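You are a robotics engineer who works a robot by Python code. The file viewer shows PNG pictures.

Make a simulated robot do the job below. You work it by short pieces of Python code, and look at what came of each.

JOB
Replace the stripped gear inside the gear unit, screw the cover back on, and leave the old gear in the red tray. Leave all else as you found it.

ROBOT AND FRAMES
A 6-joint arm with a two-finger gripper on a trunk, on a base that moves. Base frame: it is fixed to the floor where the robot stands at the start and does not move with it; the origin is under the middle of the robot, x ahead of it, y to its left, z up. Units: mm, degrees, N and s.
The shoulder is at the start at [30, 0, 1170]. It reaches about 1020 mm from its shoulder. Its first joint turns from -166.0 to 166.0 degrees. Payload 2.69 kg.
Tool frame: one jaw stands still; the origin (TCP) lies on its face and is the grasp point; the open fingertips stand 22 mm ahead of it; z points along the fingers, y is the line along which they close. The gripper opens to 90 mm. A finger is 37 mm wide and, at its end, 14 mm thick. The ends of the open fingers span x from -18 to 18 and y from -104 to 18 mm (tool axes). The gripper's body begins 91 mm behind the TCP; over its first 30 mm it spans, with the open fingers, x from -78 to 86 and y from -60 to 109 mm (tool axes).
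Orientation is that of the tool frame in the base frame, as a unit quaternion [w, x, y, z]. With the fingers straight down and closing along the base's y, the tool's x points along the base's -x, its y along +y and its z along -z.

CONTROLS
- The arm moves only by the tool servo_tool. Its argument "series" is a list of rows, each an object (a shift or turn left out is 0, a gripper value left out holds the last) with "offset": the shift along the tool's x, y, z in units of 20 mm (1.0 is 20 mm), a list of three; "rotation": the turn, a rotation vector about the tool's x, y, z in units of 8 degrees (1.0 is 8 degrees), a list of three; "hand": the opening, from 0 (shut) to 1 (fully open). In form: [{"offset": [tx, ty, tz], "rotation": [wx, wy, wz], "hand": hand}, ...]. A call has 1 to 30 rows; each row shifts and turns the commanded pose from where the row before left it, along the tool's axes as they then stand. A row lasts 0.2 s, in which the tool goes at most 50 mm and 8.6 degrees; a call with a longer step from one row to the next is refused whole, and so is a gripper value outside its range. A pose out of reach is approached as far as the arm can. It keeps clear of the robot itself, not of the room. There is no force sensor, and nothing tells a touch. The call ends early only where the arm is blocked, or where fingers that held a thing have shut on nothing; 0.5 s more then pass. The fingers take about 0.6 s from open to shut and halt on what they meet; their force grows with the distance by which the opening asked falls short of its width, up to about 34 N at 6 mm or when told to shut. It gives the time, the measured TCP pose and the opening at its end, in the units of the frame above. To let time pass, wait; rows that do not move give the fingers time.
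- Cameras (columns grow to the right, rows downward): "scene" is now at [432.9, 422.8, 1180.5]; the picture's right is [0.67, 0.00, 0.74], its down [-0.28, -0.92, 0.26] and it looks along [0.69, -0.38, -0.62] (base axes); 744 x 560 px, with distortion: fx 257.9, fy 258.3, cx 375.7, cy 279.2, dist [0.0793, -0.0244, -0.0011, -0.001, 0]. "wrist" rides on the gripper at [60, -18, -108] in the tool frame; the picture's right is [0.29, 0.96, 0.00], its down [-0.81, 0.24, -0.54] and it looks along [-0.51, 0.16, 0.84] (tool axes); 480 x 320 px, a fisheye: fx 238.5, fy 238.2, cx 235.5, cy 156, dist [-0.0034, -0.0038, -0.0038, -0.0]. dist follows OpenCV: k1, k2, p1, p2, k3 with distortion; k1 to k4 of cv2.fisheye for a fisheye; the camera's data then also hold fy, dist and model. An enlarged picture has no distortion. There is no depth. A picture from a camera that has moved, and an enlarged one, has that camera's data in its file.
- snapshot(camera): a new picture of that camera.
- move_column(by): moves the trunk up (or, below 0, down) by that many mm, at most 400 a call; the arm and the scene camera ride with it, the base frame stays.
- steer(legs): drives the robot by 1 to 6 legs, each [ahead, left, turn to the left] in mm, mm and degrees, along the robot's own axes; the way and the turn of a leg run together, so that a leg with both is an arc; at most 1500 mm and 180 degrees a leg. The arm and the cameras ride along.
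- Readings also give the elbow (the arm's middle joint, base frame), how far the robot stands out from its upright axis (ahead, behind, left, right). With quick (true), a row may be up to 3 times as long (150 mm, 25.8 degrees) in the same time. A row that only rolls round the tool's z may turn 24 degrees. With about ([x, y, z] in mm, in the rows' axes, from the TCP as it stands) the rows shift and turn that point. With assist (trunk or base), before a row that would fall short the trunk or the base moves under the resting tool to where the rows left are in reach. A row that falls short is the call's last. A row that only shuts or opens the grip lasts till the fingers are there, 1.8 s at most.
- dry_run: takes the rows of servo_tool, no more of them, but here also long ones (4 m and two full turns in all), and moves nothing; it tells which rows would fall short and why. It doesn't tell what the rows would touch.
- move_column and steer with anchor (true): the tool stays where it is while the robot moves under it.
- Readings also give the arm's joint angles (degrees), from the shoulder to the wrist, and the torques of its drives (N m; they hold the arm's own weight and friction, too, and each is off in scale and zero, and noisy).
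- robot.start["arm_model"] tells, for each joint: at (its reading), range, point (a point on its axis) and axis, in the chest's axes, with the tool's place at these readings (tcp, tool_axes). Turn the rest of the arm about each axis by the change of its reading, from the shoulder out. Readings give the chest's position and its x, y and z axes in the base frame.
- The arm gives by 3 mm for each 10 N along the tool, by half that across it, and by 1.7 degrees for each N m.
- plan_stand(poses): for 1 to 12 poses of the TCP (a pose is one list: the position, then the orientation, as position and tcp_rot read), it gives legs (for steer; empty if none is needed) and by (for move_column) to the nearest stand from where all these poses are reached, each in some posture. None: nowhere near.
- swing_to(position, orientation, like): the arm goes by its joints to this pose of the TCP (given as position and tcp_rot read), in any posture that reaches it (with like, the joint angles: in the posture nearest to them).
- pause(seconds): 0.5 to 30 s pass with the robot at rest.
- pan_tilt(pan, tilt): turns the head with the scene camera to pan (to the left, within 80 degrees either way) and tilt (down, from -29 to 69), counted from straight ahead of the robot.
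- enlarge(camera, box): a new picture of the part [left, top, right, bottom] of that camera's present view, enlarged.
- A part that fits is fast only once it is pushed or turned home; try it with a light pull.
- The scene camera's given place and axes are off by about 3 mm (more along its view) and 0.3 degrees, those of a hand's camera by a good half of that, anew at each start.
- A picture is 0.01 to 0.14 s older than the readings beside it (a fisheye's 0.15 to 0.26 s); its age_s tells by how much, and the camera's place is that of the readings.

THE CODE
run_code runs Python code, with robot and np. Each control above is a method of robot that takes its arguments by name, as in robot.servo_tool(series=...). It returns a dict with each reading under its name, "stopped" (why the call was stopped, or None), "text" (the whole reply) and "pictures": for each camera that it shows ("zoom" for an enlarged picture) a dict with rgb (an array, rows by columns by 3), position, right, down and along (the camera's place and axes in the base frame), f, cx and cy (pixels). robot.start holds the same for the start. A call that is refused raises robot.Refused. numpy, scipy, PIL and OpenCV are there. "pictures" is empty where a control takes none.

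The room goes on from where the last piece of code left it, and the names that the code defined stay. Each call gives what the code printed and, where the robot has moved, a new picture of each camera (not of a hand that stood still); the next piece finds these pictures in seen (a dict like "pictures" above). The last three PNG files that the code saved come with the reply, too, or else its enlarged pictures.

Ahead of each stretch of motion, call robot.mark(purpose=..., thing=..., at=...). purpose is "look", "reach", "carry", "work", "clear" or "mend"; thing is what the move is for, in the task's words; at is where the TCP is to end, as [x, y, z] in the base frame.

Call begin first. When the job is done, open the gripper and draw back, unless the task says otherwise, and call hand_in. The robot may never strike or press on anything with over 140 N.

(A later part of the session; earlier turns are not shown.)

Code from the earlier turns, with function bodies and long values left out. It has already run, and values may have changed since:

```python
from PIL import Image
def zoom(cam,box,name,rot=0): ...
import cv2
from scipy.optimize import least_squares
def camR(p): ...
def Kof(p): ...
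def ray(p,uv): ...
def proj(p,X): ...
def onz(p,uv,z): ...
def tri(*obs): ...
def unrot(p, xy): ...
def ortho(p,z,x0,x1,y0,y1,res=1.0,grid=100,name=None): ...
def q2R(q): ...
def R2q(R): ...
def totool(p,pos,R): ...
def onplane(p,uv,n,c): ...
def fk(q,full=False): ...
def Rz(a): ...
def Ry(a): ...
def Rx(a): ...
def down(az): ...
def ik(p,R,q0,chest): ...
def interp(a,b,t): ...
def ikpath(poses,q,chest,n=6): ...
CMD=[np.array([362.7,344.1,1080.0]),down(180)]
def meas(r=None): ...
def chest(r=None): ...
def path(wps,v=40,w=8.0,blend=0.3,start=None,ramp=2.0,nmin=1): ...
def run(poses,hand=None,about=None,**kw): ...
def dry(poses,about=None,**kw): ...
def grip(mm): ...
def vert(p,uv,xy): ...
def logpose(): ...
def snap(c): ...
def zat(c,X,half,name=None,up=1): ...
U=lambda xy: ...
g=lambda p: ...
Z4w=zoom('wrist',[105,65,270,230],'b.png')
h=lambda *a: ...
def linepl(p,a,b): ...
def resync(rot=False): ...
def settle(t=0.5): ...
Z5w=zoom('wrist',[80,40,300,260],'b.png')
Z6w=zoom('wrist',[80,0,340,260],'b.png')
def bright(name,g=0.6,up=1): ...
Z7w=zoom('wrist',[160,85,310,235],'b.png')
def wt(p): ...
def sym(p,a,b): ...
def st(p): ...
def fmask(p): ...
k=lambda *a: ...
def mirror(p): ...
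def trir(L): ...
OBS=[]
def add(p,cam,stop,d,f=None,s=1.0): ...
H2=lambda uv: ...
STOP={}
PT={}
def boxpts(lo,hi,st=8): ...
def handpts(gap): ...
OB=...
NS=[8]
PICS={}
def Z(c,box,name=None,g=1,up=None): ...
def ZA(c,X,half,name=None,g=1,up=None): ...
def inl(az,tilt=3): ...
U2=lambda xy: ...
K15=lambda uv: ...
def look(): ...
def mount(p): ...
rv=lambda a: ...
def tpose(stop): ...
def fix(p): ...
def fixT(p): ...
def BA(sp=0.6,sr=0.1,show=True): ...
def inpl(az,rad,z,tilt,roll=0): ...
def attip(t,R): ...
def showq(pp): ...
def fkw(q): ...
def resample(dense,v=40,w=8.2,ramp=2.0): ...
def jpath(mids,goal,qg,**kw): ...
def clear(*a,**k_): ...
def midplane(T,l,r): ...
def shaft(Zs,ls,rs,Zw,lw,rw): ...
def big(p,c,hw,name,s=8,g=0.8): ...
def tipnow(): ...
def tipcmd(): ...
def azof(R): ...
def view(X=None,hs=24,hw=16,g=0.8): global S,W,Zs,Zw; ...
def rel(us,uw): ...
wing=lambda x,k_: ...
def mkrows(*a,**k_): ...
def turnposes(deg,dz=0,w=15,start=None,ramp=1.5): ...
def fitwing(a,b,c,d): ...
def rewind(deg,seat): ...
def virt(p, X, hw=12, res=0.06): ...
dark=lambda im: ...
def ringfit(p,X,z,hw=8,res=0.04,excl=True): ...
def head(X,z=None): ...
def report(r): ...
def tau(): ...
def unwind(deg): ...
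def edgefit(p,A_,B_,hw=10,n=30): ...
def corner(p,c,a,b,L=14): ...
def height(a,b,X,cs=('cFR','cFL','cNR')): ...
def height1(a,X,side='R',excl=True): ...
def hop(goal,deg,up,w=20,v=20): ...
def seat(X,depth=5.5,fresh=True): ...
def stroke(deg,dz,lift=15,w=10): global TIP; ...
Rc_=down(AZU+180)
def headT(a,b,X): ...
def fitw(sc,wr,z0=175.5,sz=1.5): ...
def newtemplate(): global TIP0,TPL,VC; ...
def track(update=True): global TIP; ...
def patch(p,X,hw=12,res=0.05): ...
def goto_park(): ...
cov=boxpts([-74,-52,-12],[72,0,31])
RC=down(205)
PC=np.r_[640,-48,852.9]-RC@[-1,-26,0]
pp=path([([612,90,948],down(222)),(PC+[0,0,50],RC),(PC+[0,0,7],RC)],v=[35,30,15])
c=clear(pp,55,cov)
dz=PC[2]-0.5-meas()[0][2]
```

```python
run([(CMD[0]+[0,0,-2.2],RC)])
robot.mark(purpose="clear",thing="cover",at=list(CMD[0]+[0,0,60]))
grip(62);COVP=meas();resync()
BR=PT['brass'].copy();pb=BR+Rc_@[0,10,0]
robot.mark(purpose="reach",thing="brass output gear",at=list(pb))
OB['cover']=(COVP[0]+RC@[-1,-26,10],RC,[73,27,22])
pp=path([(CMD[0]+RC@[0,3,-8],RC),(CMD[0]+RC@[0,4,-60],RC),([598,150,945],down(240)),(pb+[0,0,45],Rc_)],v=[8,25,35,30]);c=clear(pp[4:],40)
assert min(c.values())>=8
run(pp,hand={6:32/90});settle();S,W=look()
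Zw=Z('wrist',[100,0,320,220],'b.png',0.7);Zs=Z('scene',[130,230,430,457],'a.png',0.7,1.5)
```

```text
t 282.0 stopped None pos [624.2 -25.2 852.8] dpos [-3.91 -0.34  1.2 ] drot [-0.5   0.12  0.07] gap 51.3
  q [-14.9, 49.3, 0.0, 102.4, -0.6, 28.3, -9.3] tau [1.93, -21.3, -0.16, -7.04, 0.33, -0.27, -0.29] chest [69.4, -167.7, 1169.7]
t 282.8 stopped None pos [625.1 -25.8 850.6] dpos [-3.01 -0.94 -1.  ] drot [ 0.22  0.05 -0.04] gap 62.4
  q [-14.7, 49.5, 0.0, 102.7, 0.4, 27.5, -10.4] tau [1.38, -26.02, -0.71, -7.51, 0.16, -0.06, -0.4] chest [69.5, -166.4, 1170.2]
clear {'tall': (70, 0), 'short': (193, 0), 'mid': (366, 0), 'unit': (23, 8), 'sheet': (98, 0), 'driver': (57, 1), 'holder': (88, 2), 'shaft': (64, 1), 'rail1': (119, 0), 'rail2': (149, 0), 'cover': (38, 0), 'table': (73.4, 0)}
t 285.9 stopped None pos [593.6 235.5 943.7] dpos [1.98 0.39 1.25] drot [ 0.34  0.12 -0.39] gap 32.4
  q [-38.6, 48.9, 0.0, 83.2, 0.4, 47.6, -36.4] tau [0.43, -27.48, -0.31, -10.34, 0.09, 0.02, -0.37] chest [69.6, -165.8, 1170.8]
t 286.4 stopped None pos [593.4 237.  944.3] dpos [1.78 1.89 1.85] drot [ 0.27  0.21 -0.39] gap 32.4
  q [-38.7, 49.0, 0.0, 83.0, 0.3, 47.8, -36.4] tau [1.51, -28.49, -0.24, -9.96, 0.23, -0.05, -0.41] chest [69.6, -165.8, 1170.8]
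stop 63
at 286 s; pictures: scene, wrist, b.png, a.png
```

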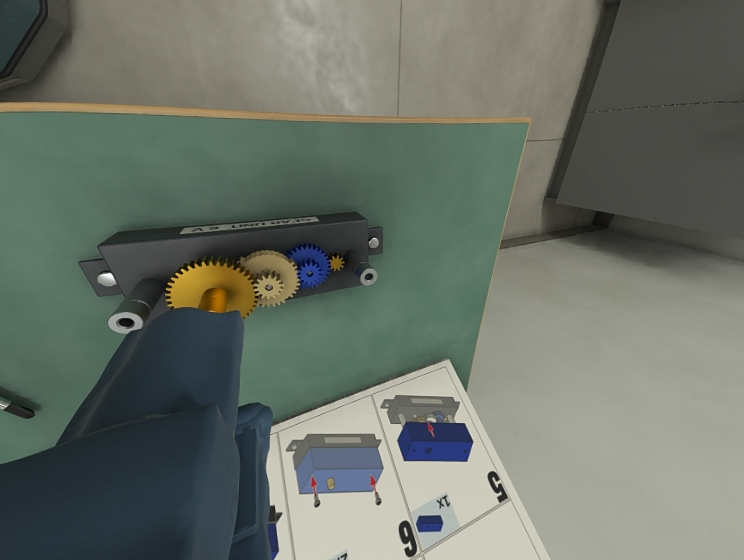

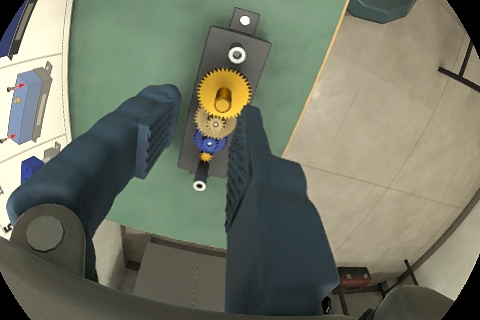

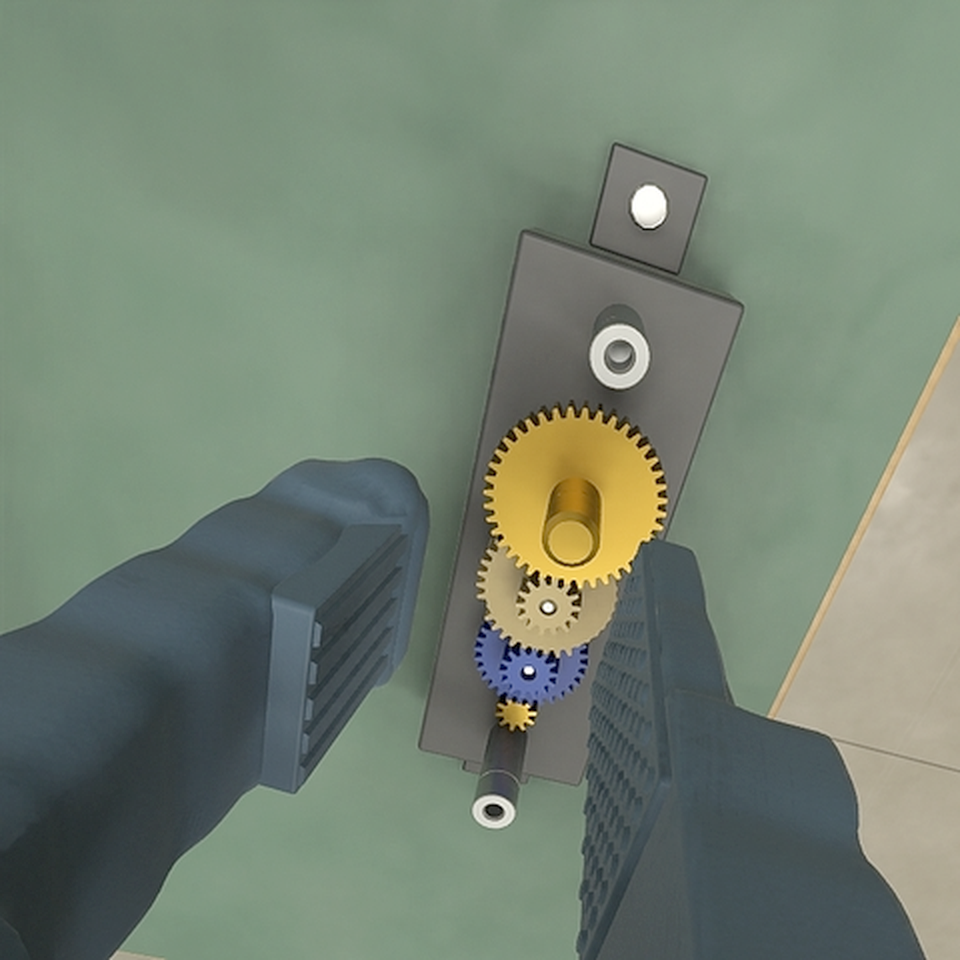

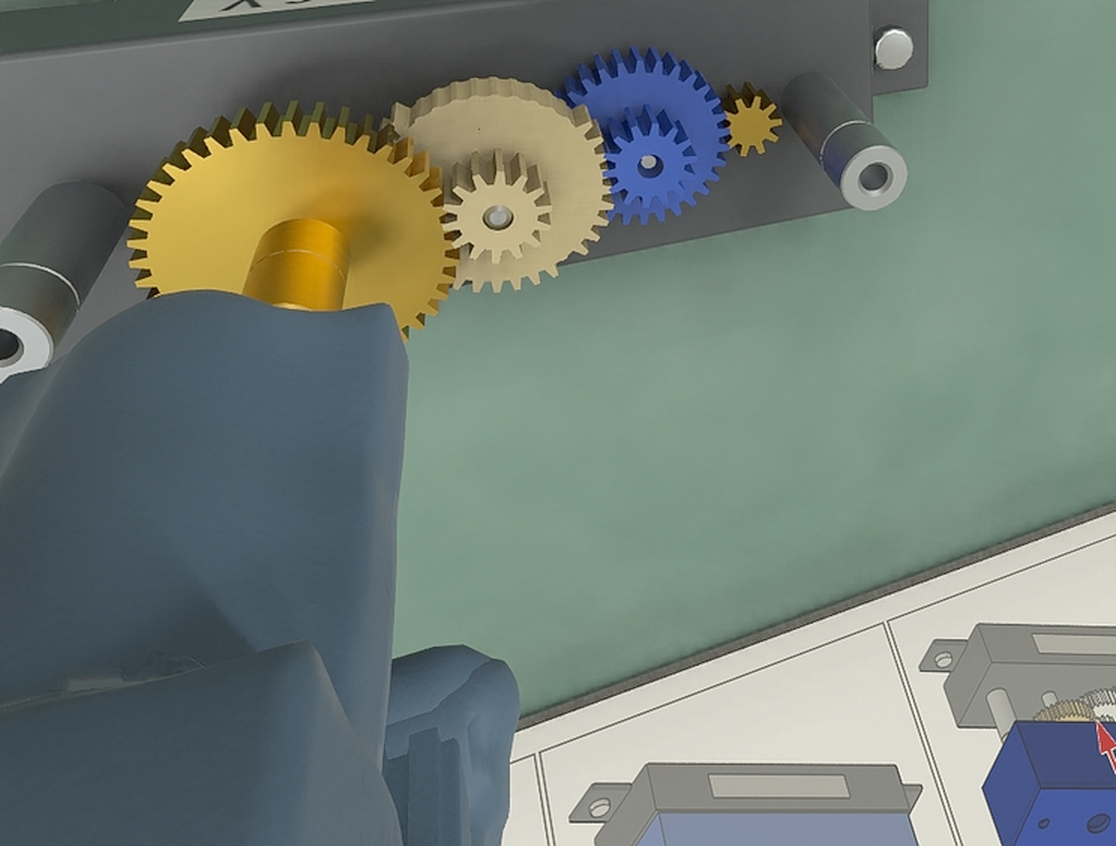

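```python
Zs63,Zw63=Zs,Zw
Ga=Z('scene',[225,232,350,327],'a.png',0.7,1.5)
Gb=Z('wrist',[170,62,275,167],'b.png',0.8)
Gc=Z('scene',[85,228,265,365],'c.png',0.7,1.5)
```

```text
at 286 s; pictures: a.png, b.png, c.png
```

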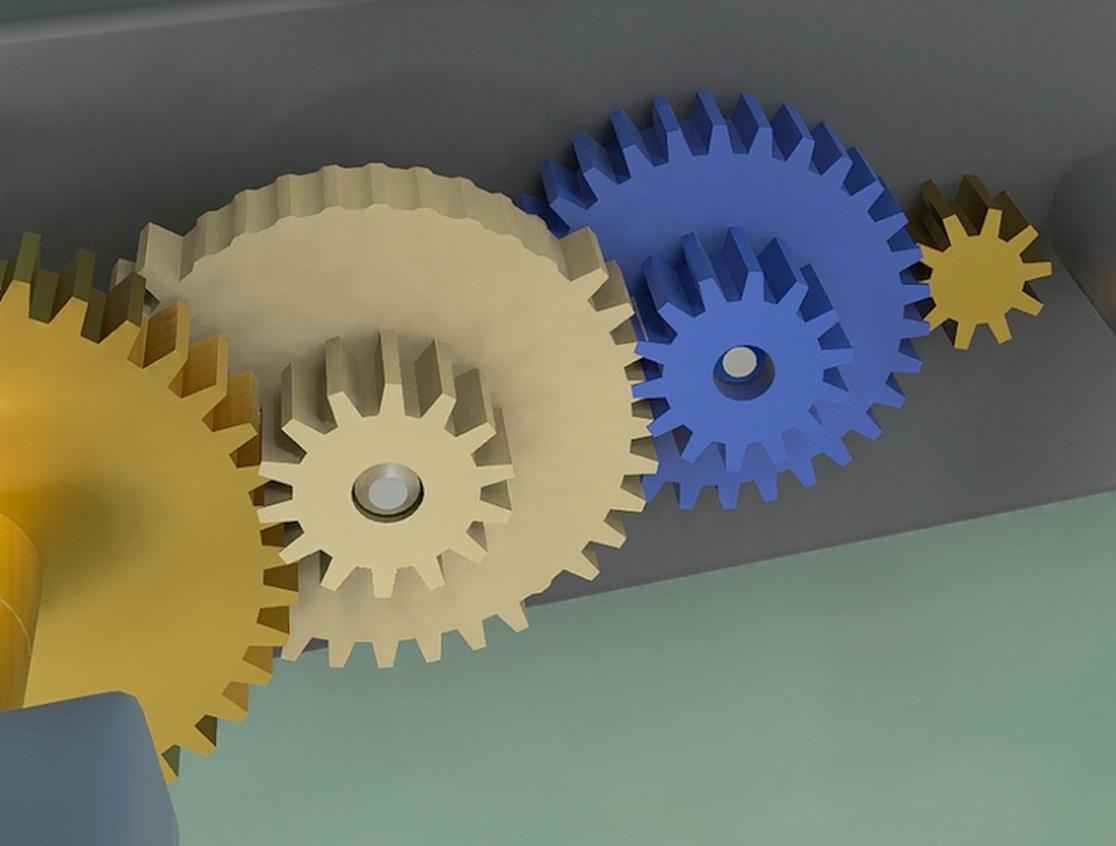

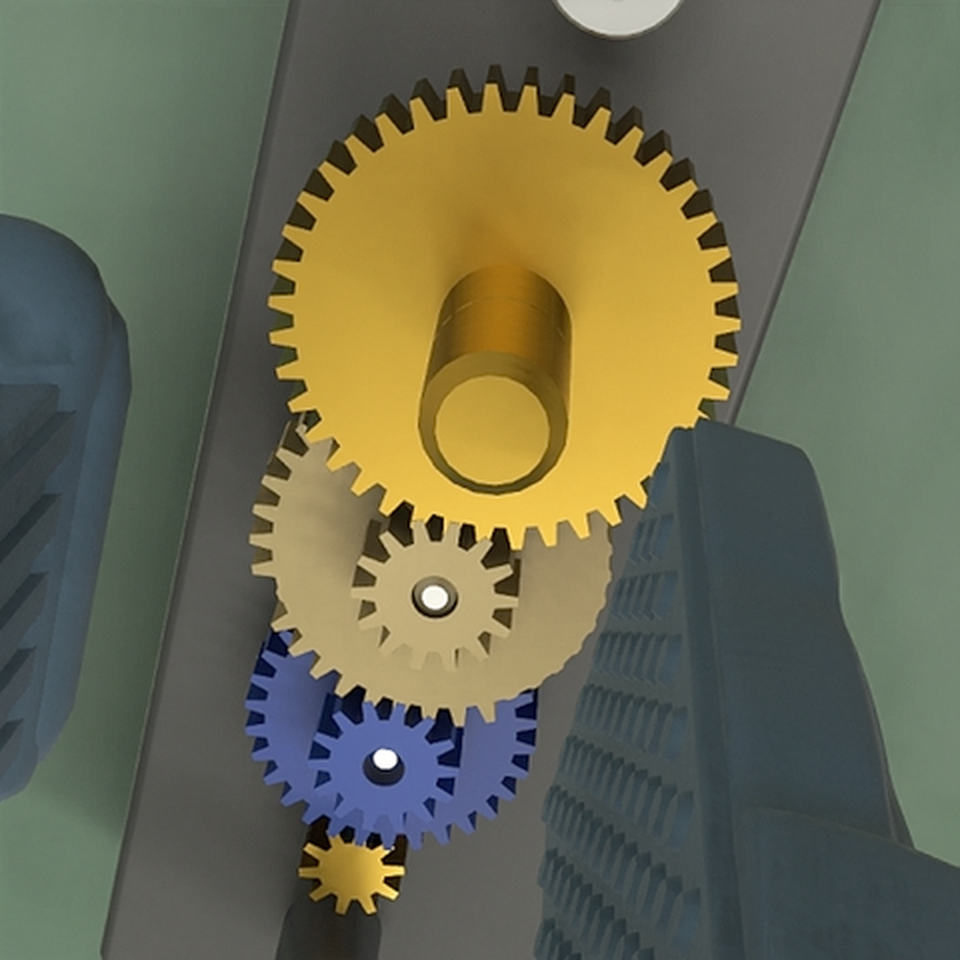

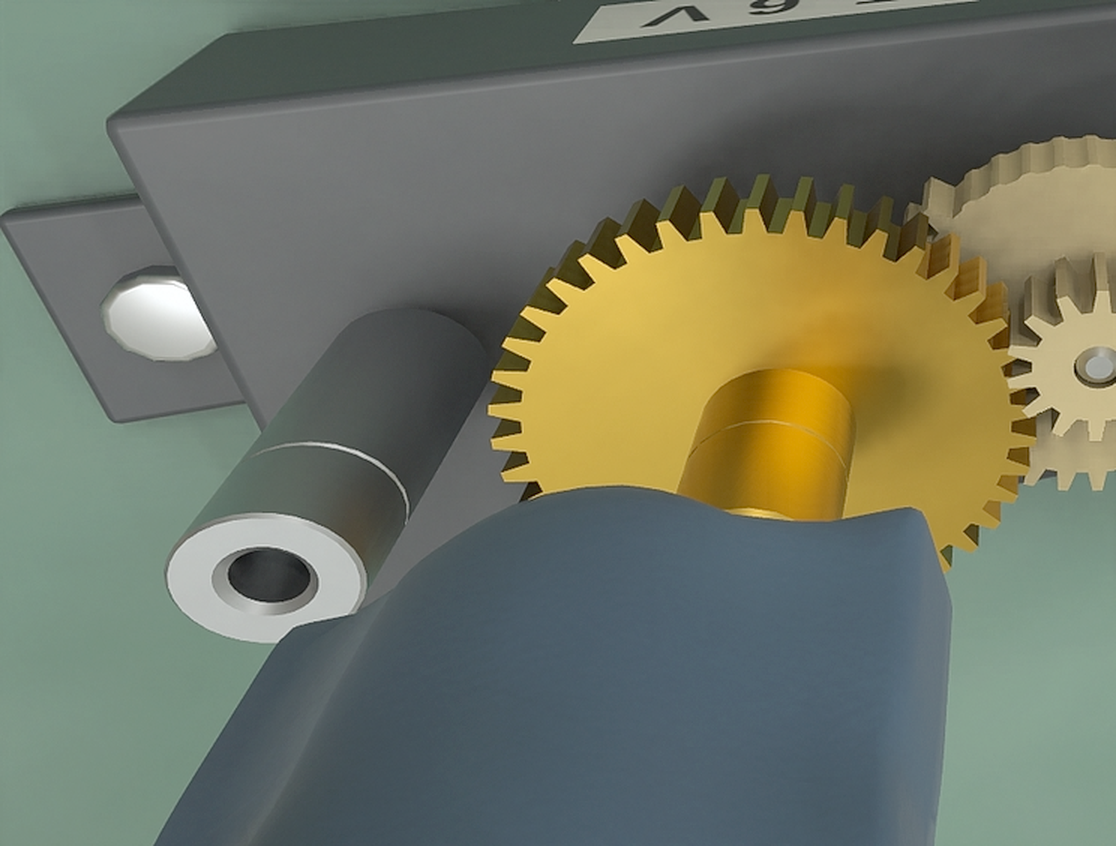

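```python
add(Ga,'scene',63,dict(pinM=(388,491),pinB=(739,362),mot=(981,278)),K15,1.5)
add(Gb,'wrist',63,dict(pinM=(435,597),pinB=(385,759),mot=(352,872),brass=(491,430)),H2)
add(Gc,'scene',63,dict(postR=(265,582)),K15,1.5)
add(Zs63,'scene',63,dict(postL=(874,178),lugL=(894,48)),K15)
add(Zw63,'wrist',63,dict(postR=(620,355),postL=(494,811),lugR=(649,206)),H2)
BA(sp=0.9,show=False);print(STOP[63])
for n in('pinM','pinB','mot','postR','postL','brass','sR','sL'):print(n,PT[n])
A_,B_=fix(Ga),fix(Gb)
print('pinion top (bore)',tri((A_,K15((387,492))),(B_,H2((435,597)))),'blue bore',tri((A_,K15((744,372))),(B_,H2((384,765)))))
print('wheel tooth',tri((A_,K15((523,629))),(B_,H2((252,570)))),tri((A_,K15((596,577))),(B_,H2((276,624)))))
print('stripped edge top/bottom',onz(A_,K15((375,204)),863))
def radii(p,uvs,c,z): return np.linalg.norm((onz(p,uvs,z)-c)[...,:2],axis=-1)
print('pinion r',radii(A_,K15([(513,471),(259,468),(392,385),(384,596)]),PT['pinM'],PT['pinM'][2]),'bore',radii(A_,K15([(351,492),(423,492),(368,491),(408,491)]),PT['pinM'],PT['pinM'][2]))
for z in(868,870,872,874):print(z,radii(fix(Gc),K15([(489,410),(752,210),(1034,425)]),PT['brass'],z),radii(B_,H2([(491,84),(268,301),(740,325),(516,548)]),PT['brass'],z))
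print('shaft r',radii(B_,H2([(419,420),(570,425)]),PT['brass'],896),'post',radii(fix(Gc),K15([(167,578),(366,590),(211,580),(318,585),(228,575),(311,578)]),PT['postR'],PT['postR'][2]))
```

```text
cost 45.5 n 176 {'c': array([[ 0.61,  0.8 ,  3.31,  0.02, -0.16, -0.12],
       [-0.18, -0.58,  2.8 , -0.12, -0.07,  0.04]]), 'w': array([-0.72, -1.43,  1.42, -0.01,  0.05, -0.05])}
[(0, 'wrist', 'cNL', 2.9)]
[-0.39 -0.31 -0.13 -0.    0.   -0.  ]
pinM [607.84 258.94 873.12]
pinB [614.19 283.1  862.61]
mot [619.29 302.8  854.89]
postR [592.46 199.5  883.5 ]
postL [622.79 315.97 883.48]
brass [601.44 232.73 897.46]
sR [592.87 199.66 890.46]
sL [623.33 316.07 890.21]
pinion top (bore) (array([607.83, 258.88, 873.24]), array([0.06, 0.06])) blue bore (array([614.29, 283.11, 864.07]), array([0.01, 0.01]))
wheel tooth (array([626.83, 260.69, 864.25]), array([0.07, 0.07])) (array([625.03, 266.92, 864.08]), array([0.22, 0.22]))
stripped edge top/bottom [592.58 265.62 863.  ]
pinion r [7.96 8.07 7.83 8.02] bore [2.31 2.15 1.27 1.21]
868 [22.38 19.08 20.95] [20.08 21.65 21.61 23.21]
870 [21.85 19.87 20.79] [20.49 21.36 21.44 22.33]
872 [21.37 20.67 20.7 ] [20.9  21.1  21.3  21.44]
874 [20.96 21.47 20.66] [21.31 20.86 21.17 20.56]
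shaft r [5.83 6.24] post [5.64 6.2  3.12 3.23 2.18 2.85]
at 286 s; pictures: none, as the robot has not moved
```

```python
Z6w.update(cam='wrist',stop=6)
def sym2(p,a,b):
    T=fixT(p);f=lambda w:(onplane(T,a,[1,0,0],w[0])-onplane(T,b,[1,0,0],-w[0]))[1:]
    w=least_squares(f,[15]).x;return onplane(T,a,[1,0,0],w[0])
yz=np.array([sym2(p,H2(a),H2(b)) for p,a,b in [(Z7w,(250,422),(174,738)),(Z6w,(362,527),(347,671)),(Z5w,(285,380),(283,570)),(Z4w,(92,325),(95,610))]]);print(yz);yz=yz[:,1:]
s_=least_squares(lambda c:np.linalg.norm(yz-c[:2],axis=1)-c[2],[-49,-87,59]);PIV=s_.x[:2];print(s_.x)
TH=np.degrees(np.arctan2(yz[:,0]-PIV[0],yz[:,1]-PIV[1]));print(TH)
thof=lambda g:np.degrees(np.arcsin((49.16-1.39-g)/94.4))
pic=lambda st_,n:[o[0] for o in OBS if o[0]['stop']==st_ and o[1]==n and o[0]['cam']=='scene'][0]
SUP=[]
def support(p,a,b,th):
    T=fixT(p);n=linepl(T,a,b);n*=np.sign(n[1]);nx=n[0]
    d=ray(T,(np.array(a)+b)/2)[1:];n=np.array([d[1],-d[0]]);n/=np.linalg.norm(n)
    hh=n@(T['position'][1:]-PIV);ph=np.degrees(np.arctan2(n[1],n[0]))+th;print('phi',round(ph,1),'h',round(hh,2),'nx',round(nx,2));SUP.append((ph,hh))
support(pic(14,'T_a'),K15((662,656)),K15((742,630)),thof(42.2))
support(pic(15,'T_a'),K15((590,739)),K15((725,695)),thof(50))
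support(Zs63,K15((394,658)),K15((435,647)),thof(32.4))
support(Z4w,H2((217,180)),H2((207,380)),TH[3])
support(Z5w,H2((382,275)),H2((373,410)),TH[2])
support(Zw63,H2((429,520)),H2((404,660)),thof(32.4))
support(Gb,H2((129,400)),H2((68,720)),thof(32.4))
SUP=np.array(SUP);ph=np.radians(SUP[:,0]);A_=np.c_[np.cos(ph),np.sin(ph),np.ones(len(ph))];c=np.linalg.lstsq(A_,SUP[:,1],rcond=None)[0];print(c,A_@c-SUP[:,1])
Zt=Z('scene',[205,385,305,461],'a.png',0.45,1.5);Zt2=Z('wrist',[110,70,200,160],'b.png',0.45)
```

```text
[[ 13.28 -18.01 -35.21]
 [ 13.17 -38.21 -27.41]
 [ 13.26 -50.27 -26.75]
 [ 13.27 -54.81 -27.03]]
[-47.72 -82.34  55.72]
[32.23  9.83 -2.62 -7.3 ]
phi 53.6 h 77.25 nx 0.01
phi 50.9 h 74.18 nx -0.01
phi 57.3 h 81.27 nx -0.03
phi 12.9 h 20.08 nx -0.0
phi 13.9 h 22.18 nx 0.02
phi 17.0 h 26.93 nx -0.0
phi 16.9 h 26.97 nx -0.01
[-7.94 92.6   7.49] [ 0.02  0.16 -0.14  0.32 -0.14 -0.01 -0.22]
at 286 s; pictures: a.png, b.png
```

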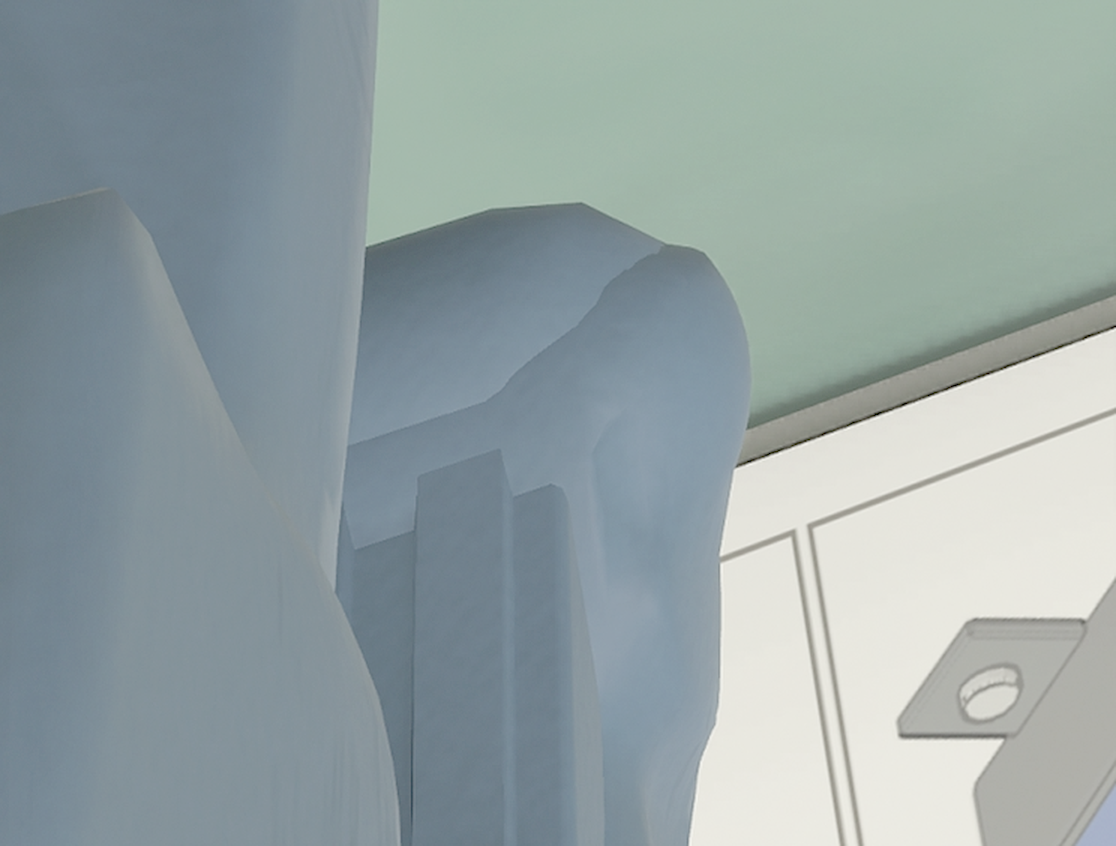

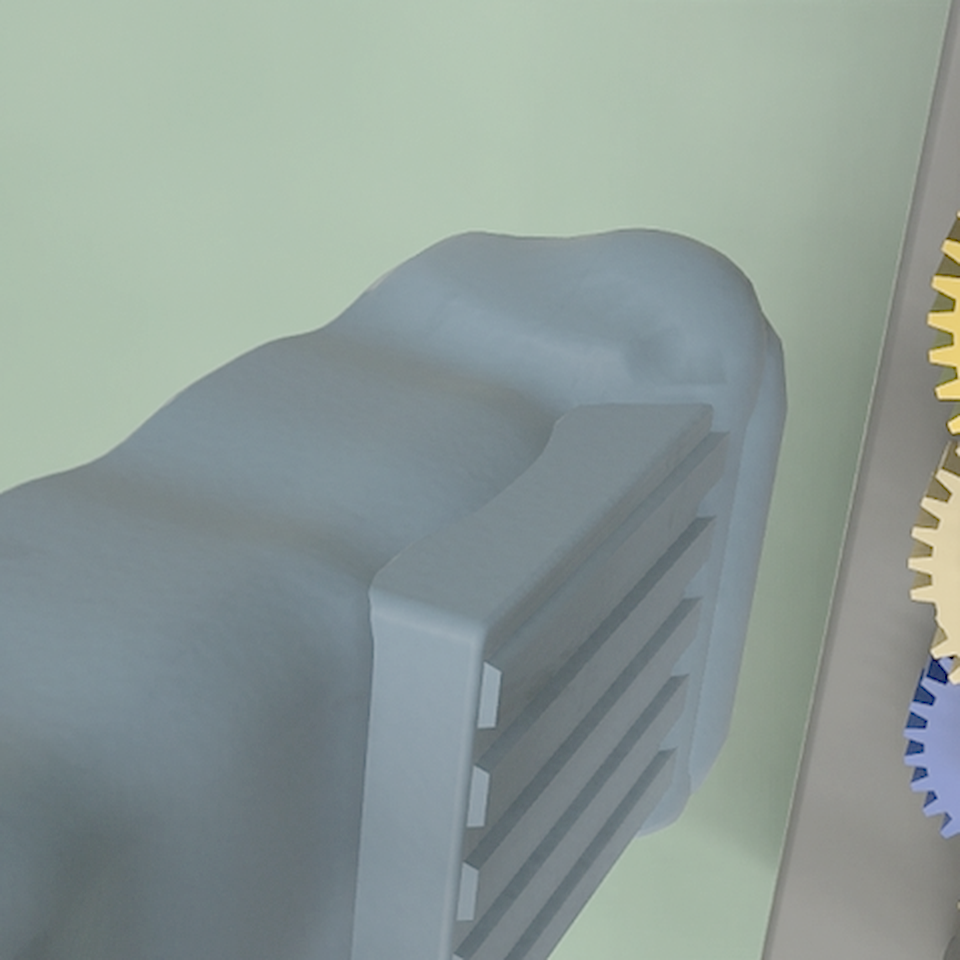

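```python
resync(True)
BR=PT['brass'].copy();pb=BR+Rc_@[0,6.6,0];pb[2]=895.6;pb-=STOP[63][:3]
run(path([(pb+Rc_@[0,3,-24],Rc_),(pb+Rc_@[0,1.5,0],Rc_)],v=12),hand=22/90);settle();S,W=look()
Zw=Z('wrist',[150,40,310,200],'b.png',0.7)
```

```text
t 287.9 stopped None pos [593.8 233.2 894.4] dpos [-0.19 -1.88 -1.33] drot [-0.09 -0.07  0.35] gap 22.3
  q [-38.6, 53.3, 0.0, 83.2, -0.3, 43.2, -36.6] tau [1.32, -28.97, -0.44, -9.53, 0.12, -0.06, -0.52] chest [69.8, -165.7, 1170.7]
t 288.4 stopped None pos [593.6 233.1 894.6] dpos [-0.39 -1.98 -1.13] drot [-0.18 -0.14  0.18] gap 22.3
  q [-38.6, 53.3, 0.0, 83.3, -0.3, 43.2, -36.6] tau [1.24, -28.87, -0.36, -9.92, 0.1, 0.06, -0.48] chest [69.7, -165.7, 1170.8]
stop 64
at 288 s; pictures: scene, wrist, b.png
```

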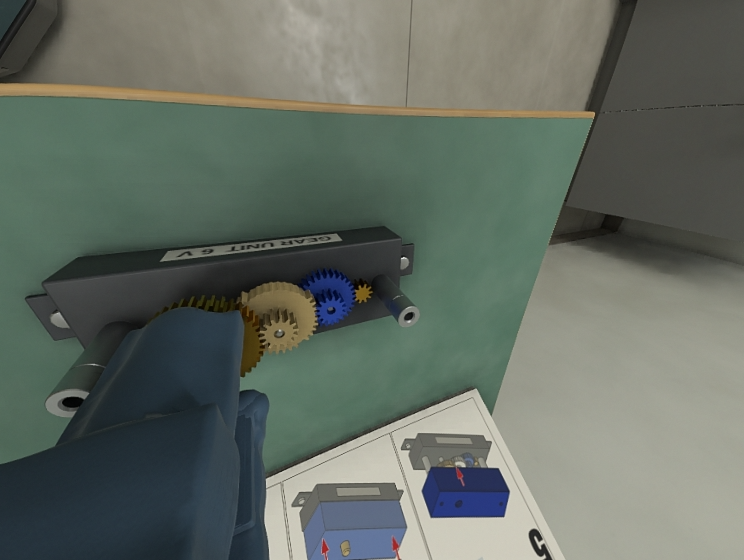

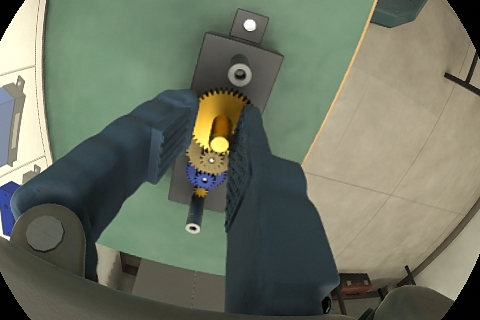

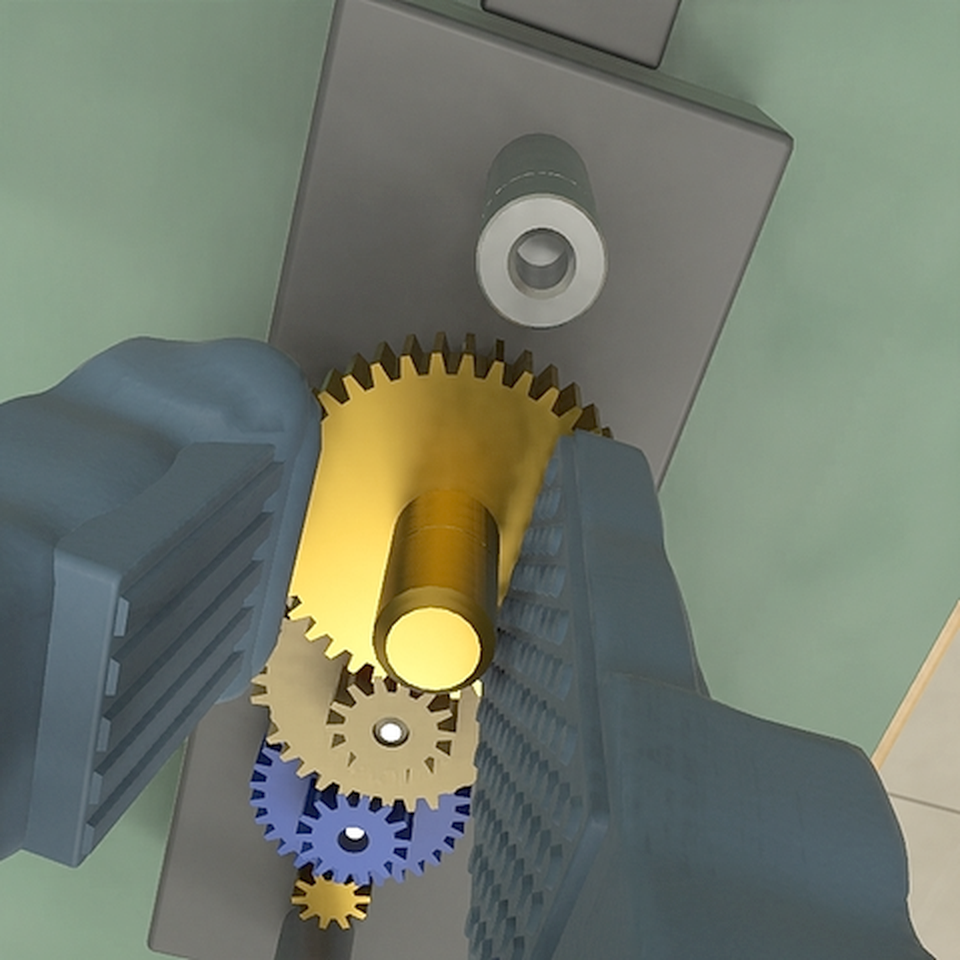

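```python
def circfit(p,X,rads,srch=2.5,res=0.04,show=None):
    hw=max(rads)+srch+0.8;im=patch(p,X,hw,res).astype(np.float32);g=np.arange(-hw,hw,res)
    L=cv2.GaussianBlur(im,(0,0),2.0);gx,gy=cv2.Sobel(L,cv2.CV_32F,1,0),cv2.Sobel(L,cv2.CV_32F,0,1)
    xx,yy,xy=(gx*gx).sum(-1),(gy*gy).sum(-1),(gx*gy).sum(-1);m=np.sqrt(xx+yy)+1e-3
    nrm=m*(cv2.dilate(m,np.ones((11,11)))+25);c2,s2=(xx-yy)/nrm,2*xy/nrm
    n=int((max(rads)+0.4)/res);k_=np.arange(-n,n+1)*res;a,b=np.meshgrid(k_,k_);r=np.hypot(a,b)+1e-9
    w=sum(np.exp(-(r-q)**2/(2*0.06**2)) for q in rads);w/=w.sum()
    sc=cv2.filter2D(c2,-1,(w*(a*a-b*b)/r**2).astype(np.float32))+cv2.filter2D(s2,-1,(w*2*a*b/r**2).astype(np.float32))
    A_,B_=np.meshgrid(g,g);sc[np.hypot(A_,B_)>srch]=-1
    _,mx,_,(u,v)=cv2.minMaxLoc(sc);C=np.array([X[0]+g[u],X[1]+g[v],X[2]])
    if show is not None:
        o=im.astype(np.uint8).copy()
        for q in rads: cv2.circle(o,(u,v),int(round(q/res)),(255,0,0),1)
        show.append(cv2.resize(o,(280,280),interpolation=cv2.INTER_AREA))
    return C,proj(fix(p),C),mx
for p,n in[(Gc,'postR'),(Zw63,'postR'),(Zs63,'postL'),(Ga,'pinM'),(Ga,'pinB')]:
    rs=np.arange(0.9,6.6,0.1) if 'post' in n else np.arange(0.8,2.8,0.05);sc=np.array([circfit(p,PT[n],[q],srch=0.3)[2] for q in rs])
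    print(n,[(round(float(q),2),round(float(s),2)) for i,(q,s) in enumerate(zip(rs,sc)) if 0<i<len(rs)-1 and s>sc[i-1] and s>sc[i+1] and s>0.3])
```

```text
postR [(3.2, 0.63), (5.7, 0.54), (6.0, 0.41)]
postR [(2.8, 0.5), (3.2, 0.78), (5.8, 0.8)]
postL [(2.5, 0.58), (3.2, 0.6), (5.7, 0.51), (5.9, 0.6)]
pinM [(1.2, 0.54), (1.5, 0.33), (1.95, 0.51), (2.25, 0.66)]
pinB [(1.2, 0.71), (1.45, 0.45)]
at 288 s; pictures: none, as the robot has not moved
```

```python
LM={'postR':[3.2,5.8],'postL':[3.2,5.8],'pinB':[1.2],'pinM':[1.2,2.2]}
# refine the landmarks at stop 63 with the same fitter
for n,a,b in [('postR',Gc,Zw63),('postL',Zs63,Zw63),('pinB',Ga,Gb),('pinM',Ga,Gb)]:
    X,e=tri((fix(a),circfit(a,PT[n],LM[n],0.6)[1]),(fix(b),circfit(b,PT[n],LM[n],0.6)[1]));print(n,X-PT[n],e);PT[n]=X
def localize(use,name='c.png',srch=2.5):
    st_=NS[0];STOP.pop(st_,None);ob=[];sh=[]
    for c,ns in use.items():
        for n in ns:
            F=fix(PICS[st_][c=='wrist']);dist=np.linalg.norm(PT[n]-F['position']);u,v=proj(F,PT[n])
            e=np.abs(proj(F,PT[n]+np.array([[1,0,0],[0,1,0],[-1,0,0],[0,-1,0]])*(max(LM[n])+4)*1.3)-[u,v]).max()
            p=ZA(c,PT[n],max(e,24));C,uv,sc=circfit(p,PT[n],LM[n],srch,show=sh)
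            if sc>0.3: ob.append((p,n,uv))
            else: print('  weak',c,n,round(sc,2))
    def f(x):
        STOP[st_]=x;r=[]
        for p,n,uv in ob:
            F=fix(p);r.append(np.cross(ray(F,uv),PT[n]-F['position'])/0.08)
        return np.r_[np.ravel(r),x/[1.2,1.2,1.2,.12,.12,.12]]
    s_=least_squares(f,np.zeros(6),loss='soft_l1',f_scale=2);STOP[st_]=s_.x
    print('fix',s_.x,'res mm',np.linalg.norm(s_.fun[:-6].reshape(-1,3),axis=1)*0.08)
    if name:
        sh+=[np.zeros_like(sh[0])]*(-len(sh)%4);Image.fromarray(np.vstack([np.hstack(sh[i:i+4]) for i in range(0,len(sh),4)])).save(name)
    return tpose(st_)
p_,R_=localize({'scene':['postR','postL','pinB','pinM'],'wrist':['postR','postL','pinB','pinM']})
print('shaft top in tool',R_.T@(PT['brass']-p_),R_.T@(onz(fix(Zw),H2((433,647)),897.46)-p_))
```

```text
postR [-0.04  0.21  0.2 ] [0. 0.]
postL [0.25 0.12 0.22] [0.14 0.14]
pinB [ 0.06  0.04 -0.11] [0.09 0.09]
pinM [ 0.06 -0.07  0.15] [0.06 0.06]
  weak scene postL 0.3
fix [ 0.09  0.65  1.08  0.02 -0.04 -0.12] res mm [0.12 0.2  0.12 0.02 0.16 0.06 0.01]
shaft top in tool [-0.95 -7.76 -1.76] [-0.9  -7.69 -1.76]
at 288 s; pictures: c.png
```

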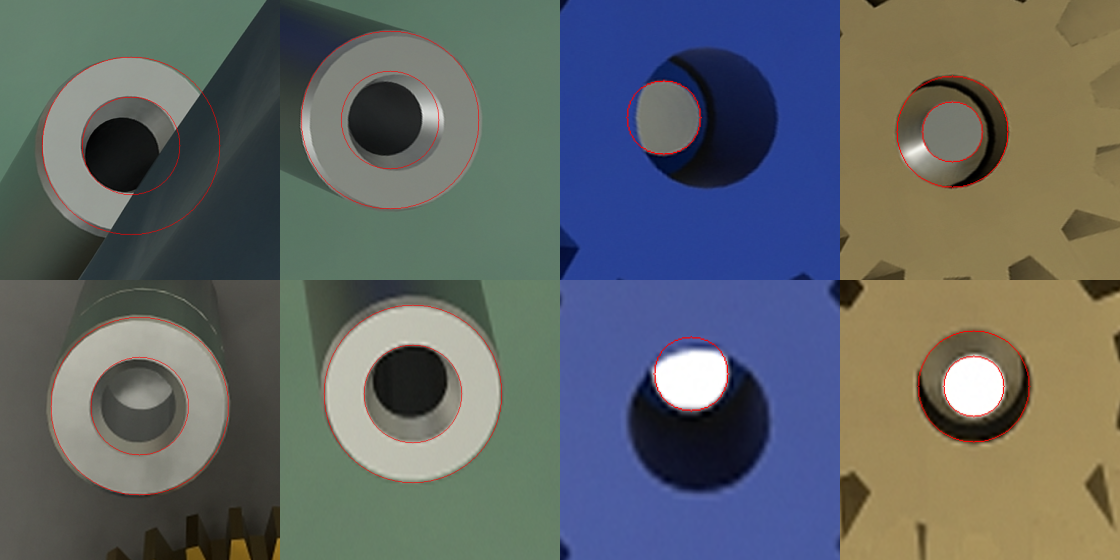

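```python
run([(CMD[0]+Rc_@[0,-1.2,0],Rc_)]);grip(0);settle();S,W=look()
p_,R_=localize({'scene':['postR','postL','pinB','pinM'],'wrist':['postR','postL','pinB','pinM']},None)
BR0=dict(pose=(p_,R_),cmd=tuple(CMD),read=meas(),Zw=Z('wrist',[150,40,310,200]),Zs=Z('scene',[140,265,330,409]))
print('shaft top in tool',R_.T@(PT['brass']-p_))
robot.mark(purpose="carry",thing="brass output gear",at=[666,207,844])
run(path([(CMD[0]+[0,0,26],Rc_)],v=5));settle();S,W=look()
Zw=Z('wrist',[150,40,310,200],'b.png',0.7)
```

```text
t 288.9 stopped None pos [595.1 234.3 896.9] dpos [-0.05 -0.48  1.17] drot [-0.18 -0.14  0.35] gap 22.3
  q [-38.6, 53.3, 0.0, 83.1, -0.3, 43.3, -36.6] tau [1.77, -28.37, -0.95, -10.47, 0.14, 0.1, -0.52] chest [69.7, -165.7, 1170.7]
t 289.7 stopped None pos [594.8 232.  896.2] dpos [-0.35 -2.78  0.47] drot [-0.16  0.02  0.35] gap 10.7
  q [-38.6, 53.4, 0.0, 82.9, -0.3, 43.5, -36.6] tau [1.29, -29.78, -0.31, -10.27, 0.14, 0.01, -0.28] chest [69.8, -165.8, 1170.7]
t 290.2 stopped None pos [594.8 232.  896.2] dpos [-0.35 -2.78  0.47] drot [-0.18 -0.14  0.18] gap 10.7
  q [-38.6, 53.4, 0.0, 82.9, -0.3, 43.4, -36.6] tau [0.68, -29.08, -0.23, -9.49, 0.21, 0.1, -0.45] chest [69.8, -165.8, 1170.7]
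stop 65
fix [ 0.01  1.99 -0.54  0.02  0.01 -0.06] res mm [0.08 0.13 0.16 0.08 0.06 0.23 0.1  0.05]
shaft top in tool [-0.43 -6.73 -1.78]
t 291.9 stopped None pos [593.  232.4 922.2] dpos [-2.15 -2.38  0.47] drot [-0.25 -0.05  0.35] gap 10.7
  q [-38.6, 50.7, 0.0, 83.6, -0.3, 45.5, -36.6] tau [1.1, -28.79, -0.57, -10.83, 0.27, 0.11, -0.48] chest [69.7, -165.8, 1170.8]
t 292.4 stopped None pos [593.1 232.5 922. ] dpos [-2.05 -2.28  0.27] drot [-0.18 -0.14  0.35] gap 10.7
  q [-38.6, 50.8, 0.0, 83.6, -0.3, 45.5, -36.6] tau [0.85, -28.96, -0.58, -10.06, 0.14, -0.05, -0.38] chest [69.7, -165.7, 1170.7]
stop 66
at 292 s; pictures: scene, wrist, b.png
```

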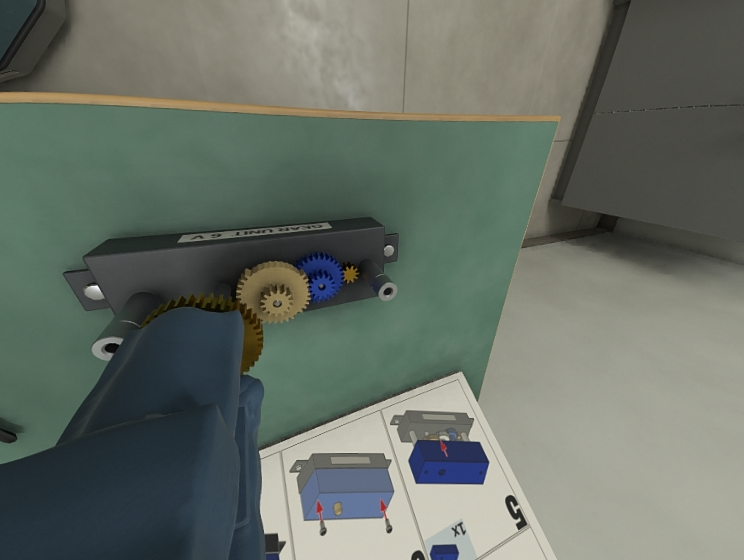

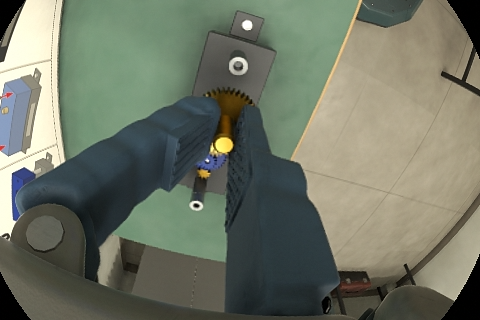

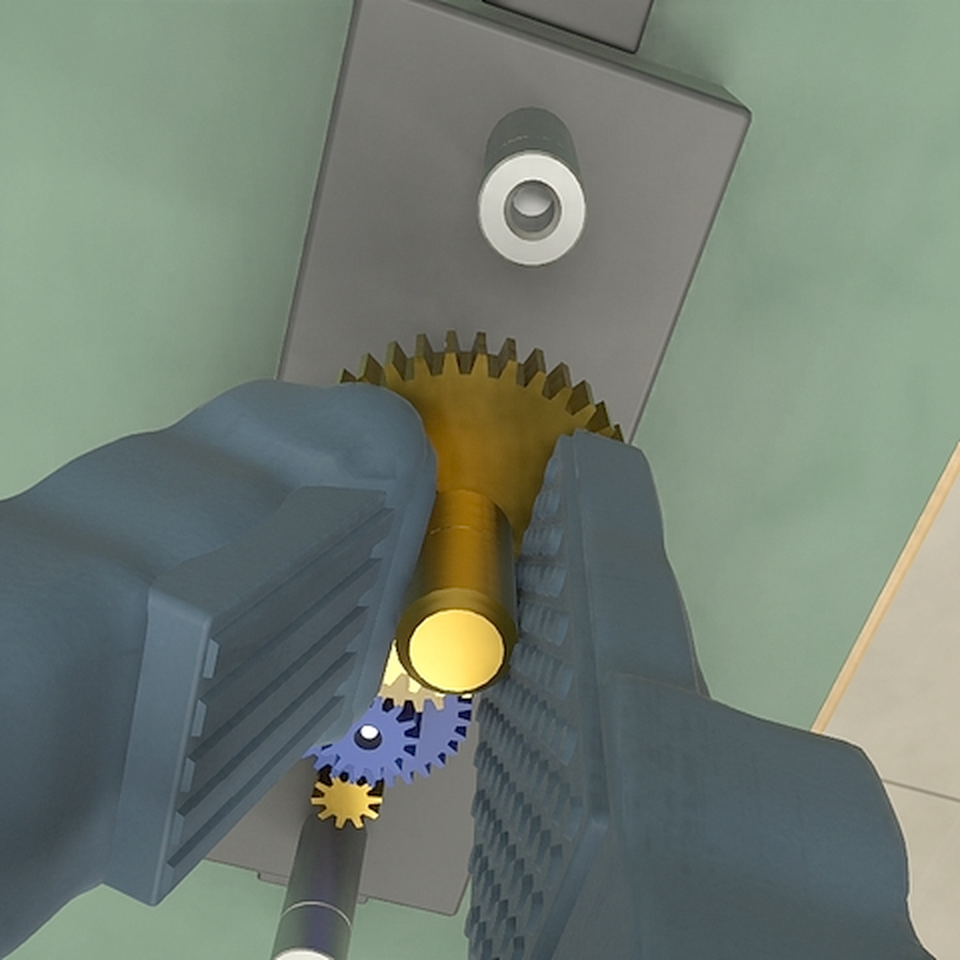

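```python
print(onplane(fixT(Zw),H2((456,649)),[0,0,1],-1.78))
resync()
PB=np.array([666,207,850.3])
run(path([(np.array([650,213,924]),Rc_),(PB+[0,0,45],Rc_),(PB+[0,0,6],Rc_)],v=[20,20,15]));settle()
dz=PB[2]-meas()[0][2]
run(path([(CMD[0]+[0,0,dz],Rc_)],v=3));settle();S,W=look()
Zs=Z('scene',[140,265,330,409],'a.png',0.7)
```

```text
[-0.47 -5.51 -1.78]
t 294.8 stopped None pos [667.1 208.7 856.3] dpos [1.1 1.7 0. ] drot [-0.18 -0.14  0.35] gap 10.7
  q [-33.0, 62.5, 0.0, 70.0, -0.3, 47.2, -42.2] tau [1.31, -31.67, -0.68, -10.21, 0.15, 0.01, -0.44] chest [69.2, -163.9, 1170.6]
t 295.3 stopped None pos [667.2 208.7 856.4] dpos [1.2 1.7 0.1] drot [-0.18 -0.14  0.35] gap 10.7
  q [-33.0, 62.5, 0.0, 70.0, -0.3, 47.2, -42.2] tau [1.47, -31.85, -0.13, -10.57, 0.18, 0.05, -0.34] chest [69.2, -163.9, 1170.5]
t 296.4 stopped None pos [668.8 206.5 852.4] dpos [ 2.8 -0.5  2.2] drot [-0.18 -0.14  0.35] gap 10.7
  q [-33.0, 63.0, 0.0, 69.9, -0.2, 46.9, -42.3] tau [0.51, -29.94, -1.12, -9.76, 0.14, -0.02, -0.44] chest [69.1, -164.0, 1170.6]
t 296.9 stopped None pos [668.7 206.6 852.4] dpos [ 2.7 -0.4  2.2] drot [-0.25 -0.05  0.35] gap 10.7
  q [-33.0, 63.0, 0.0, 69.9, -0.3, 46.9, -42.2] tau [0.27, -29.68, -0.36, -9.45, 0.35, 0.03, -0.32] chest [69.1, -164.2, 1170.6]
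stop 67
at 297 s; pictures: scene, wrist, a.png
```

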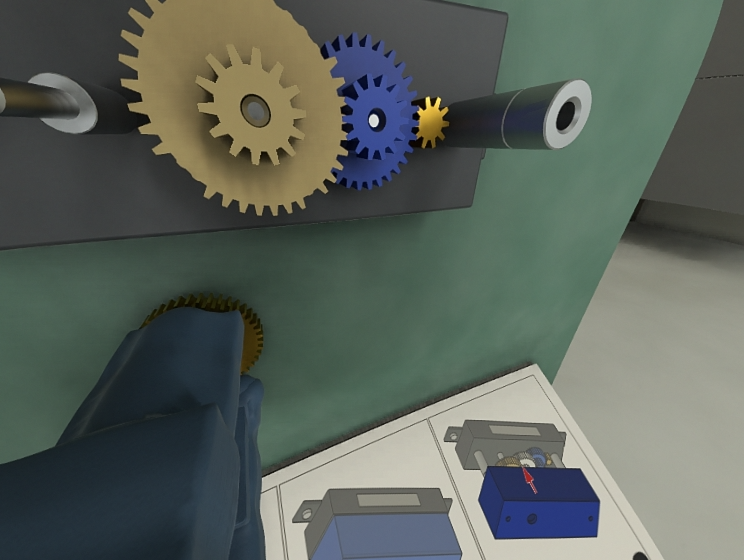

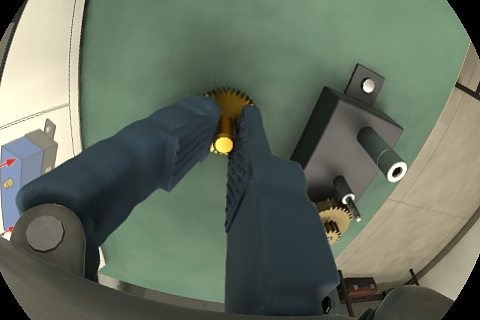

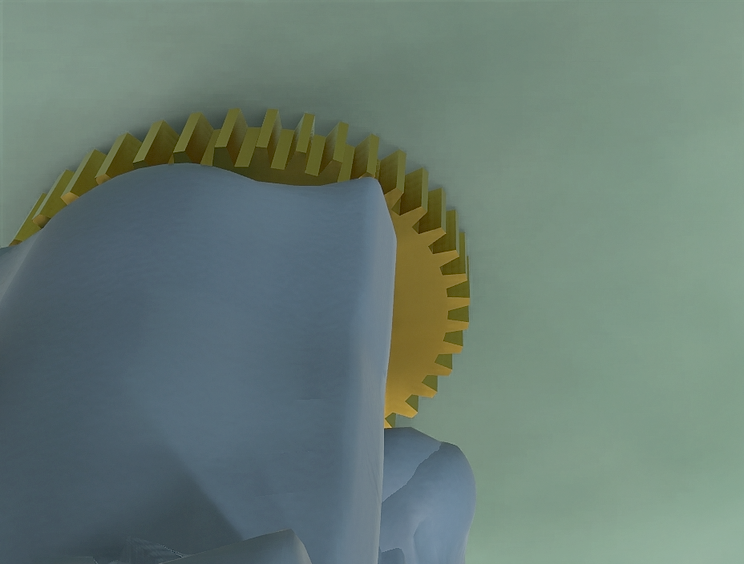

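```python
S67=S;Zp67=Z('wrist',[305,125,425,245],'b.png',0.7)
run([(CMD[0]+[0,0,-1.2],Rc_)])
robot.mark(purpose="clear",thing="brass output gear",at=list(CMD[0]+[0,0,50]))
grip(24);BRP=meas()
```

```text
t 297.3 stopped None pos [668.8 206.6 852.4] dpos [ 2.8 -0.4  3.4] drot [-0.25 -0.05  0.35] gap 10.7
  q [-33.0, 63.1, 0.0, 69.9, -0.3, 46.9, -42.2] tau [0.16, -28.72, -0.42, -9.2, 0.53, 0.09, -0.45] chest [68.9, -164.3, 1170.6]
t 298.1 stopped None pos [668.1 207.9 848.9] dpos [ 2.1  0.9 -0.1] drot [-0.25 -0.05  0.35] gap 23.7
  q [-33.1, 63.1, 0.0, 70.0, -0.3, 46.8, -42.1] tau [0.54, -31.05, -0.98, -10.01, 0.24, -0.07, -0.42] chest [69.0, -164.1, 1170.5]
at 298 s; pictures: scene, wrist, b.png
```

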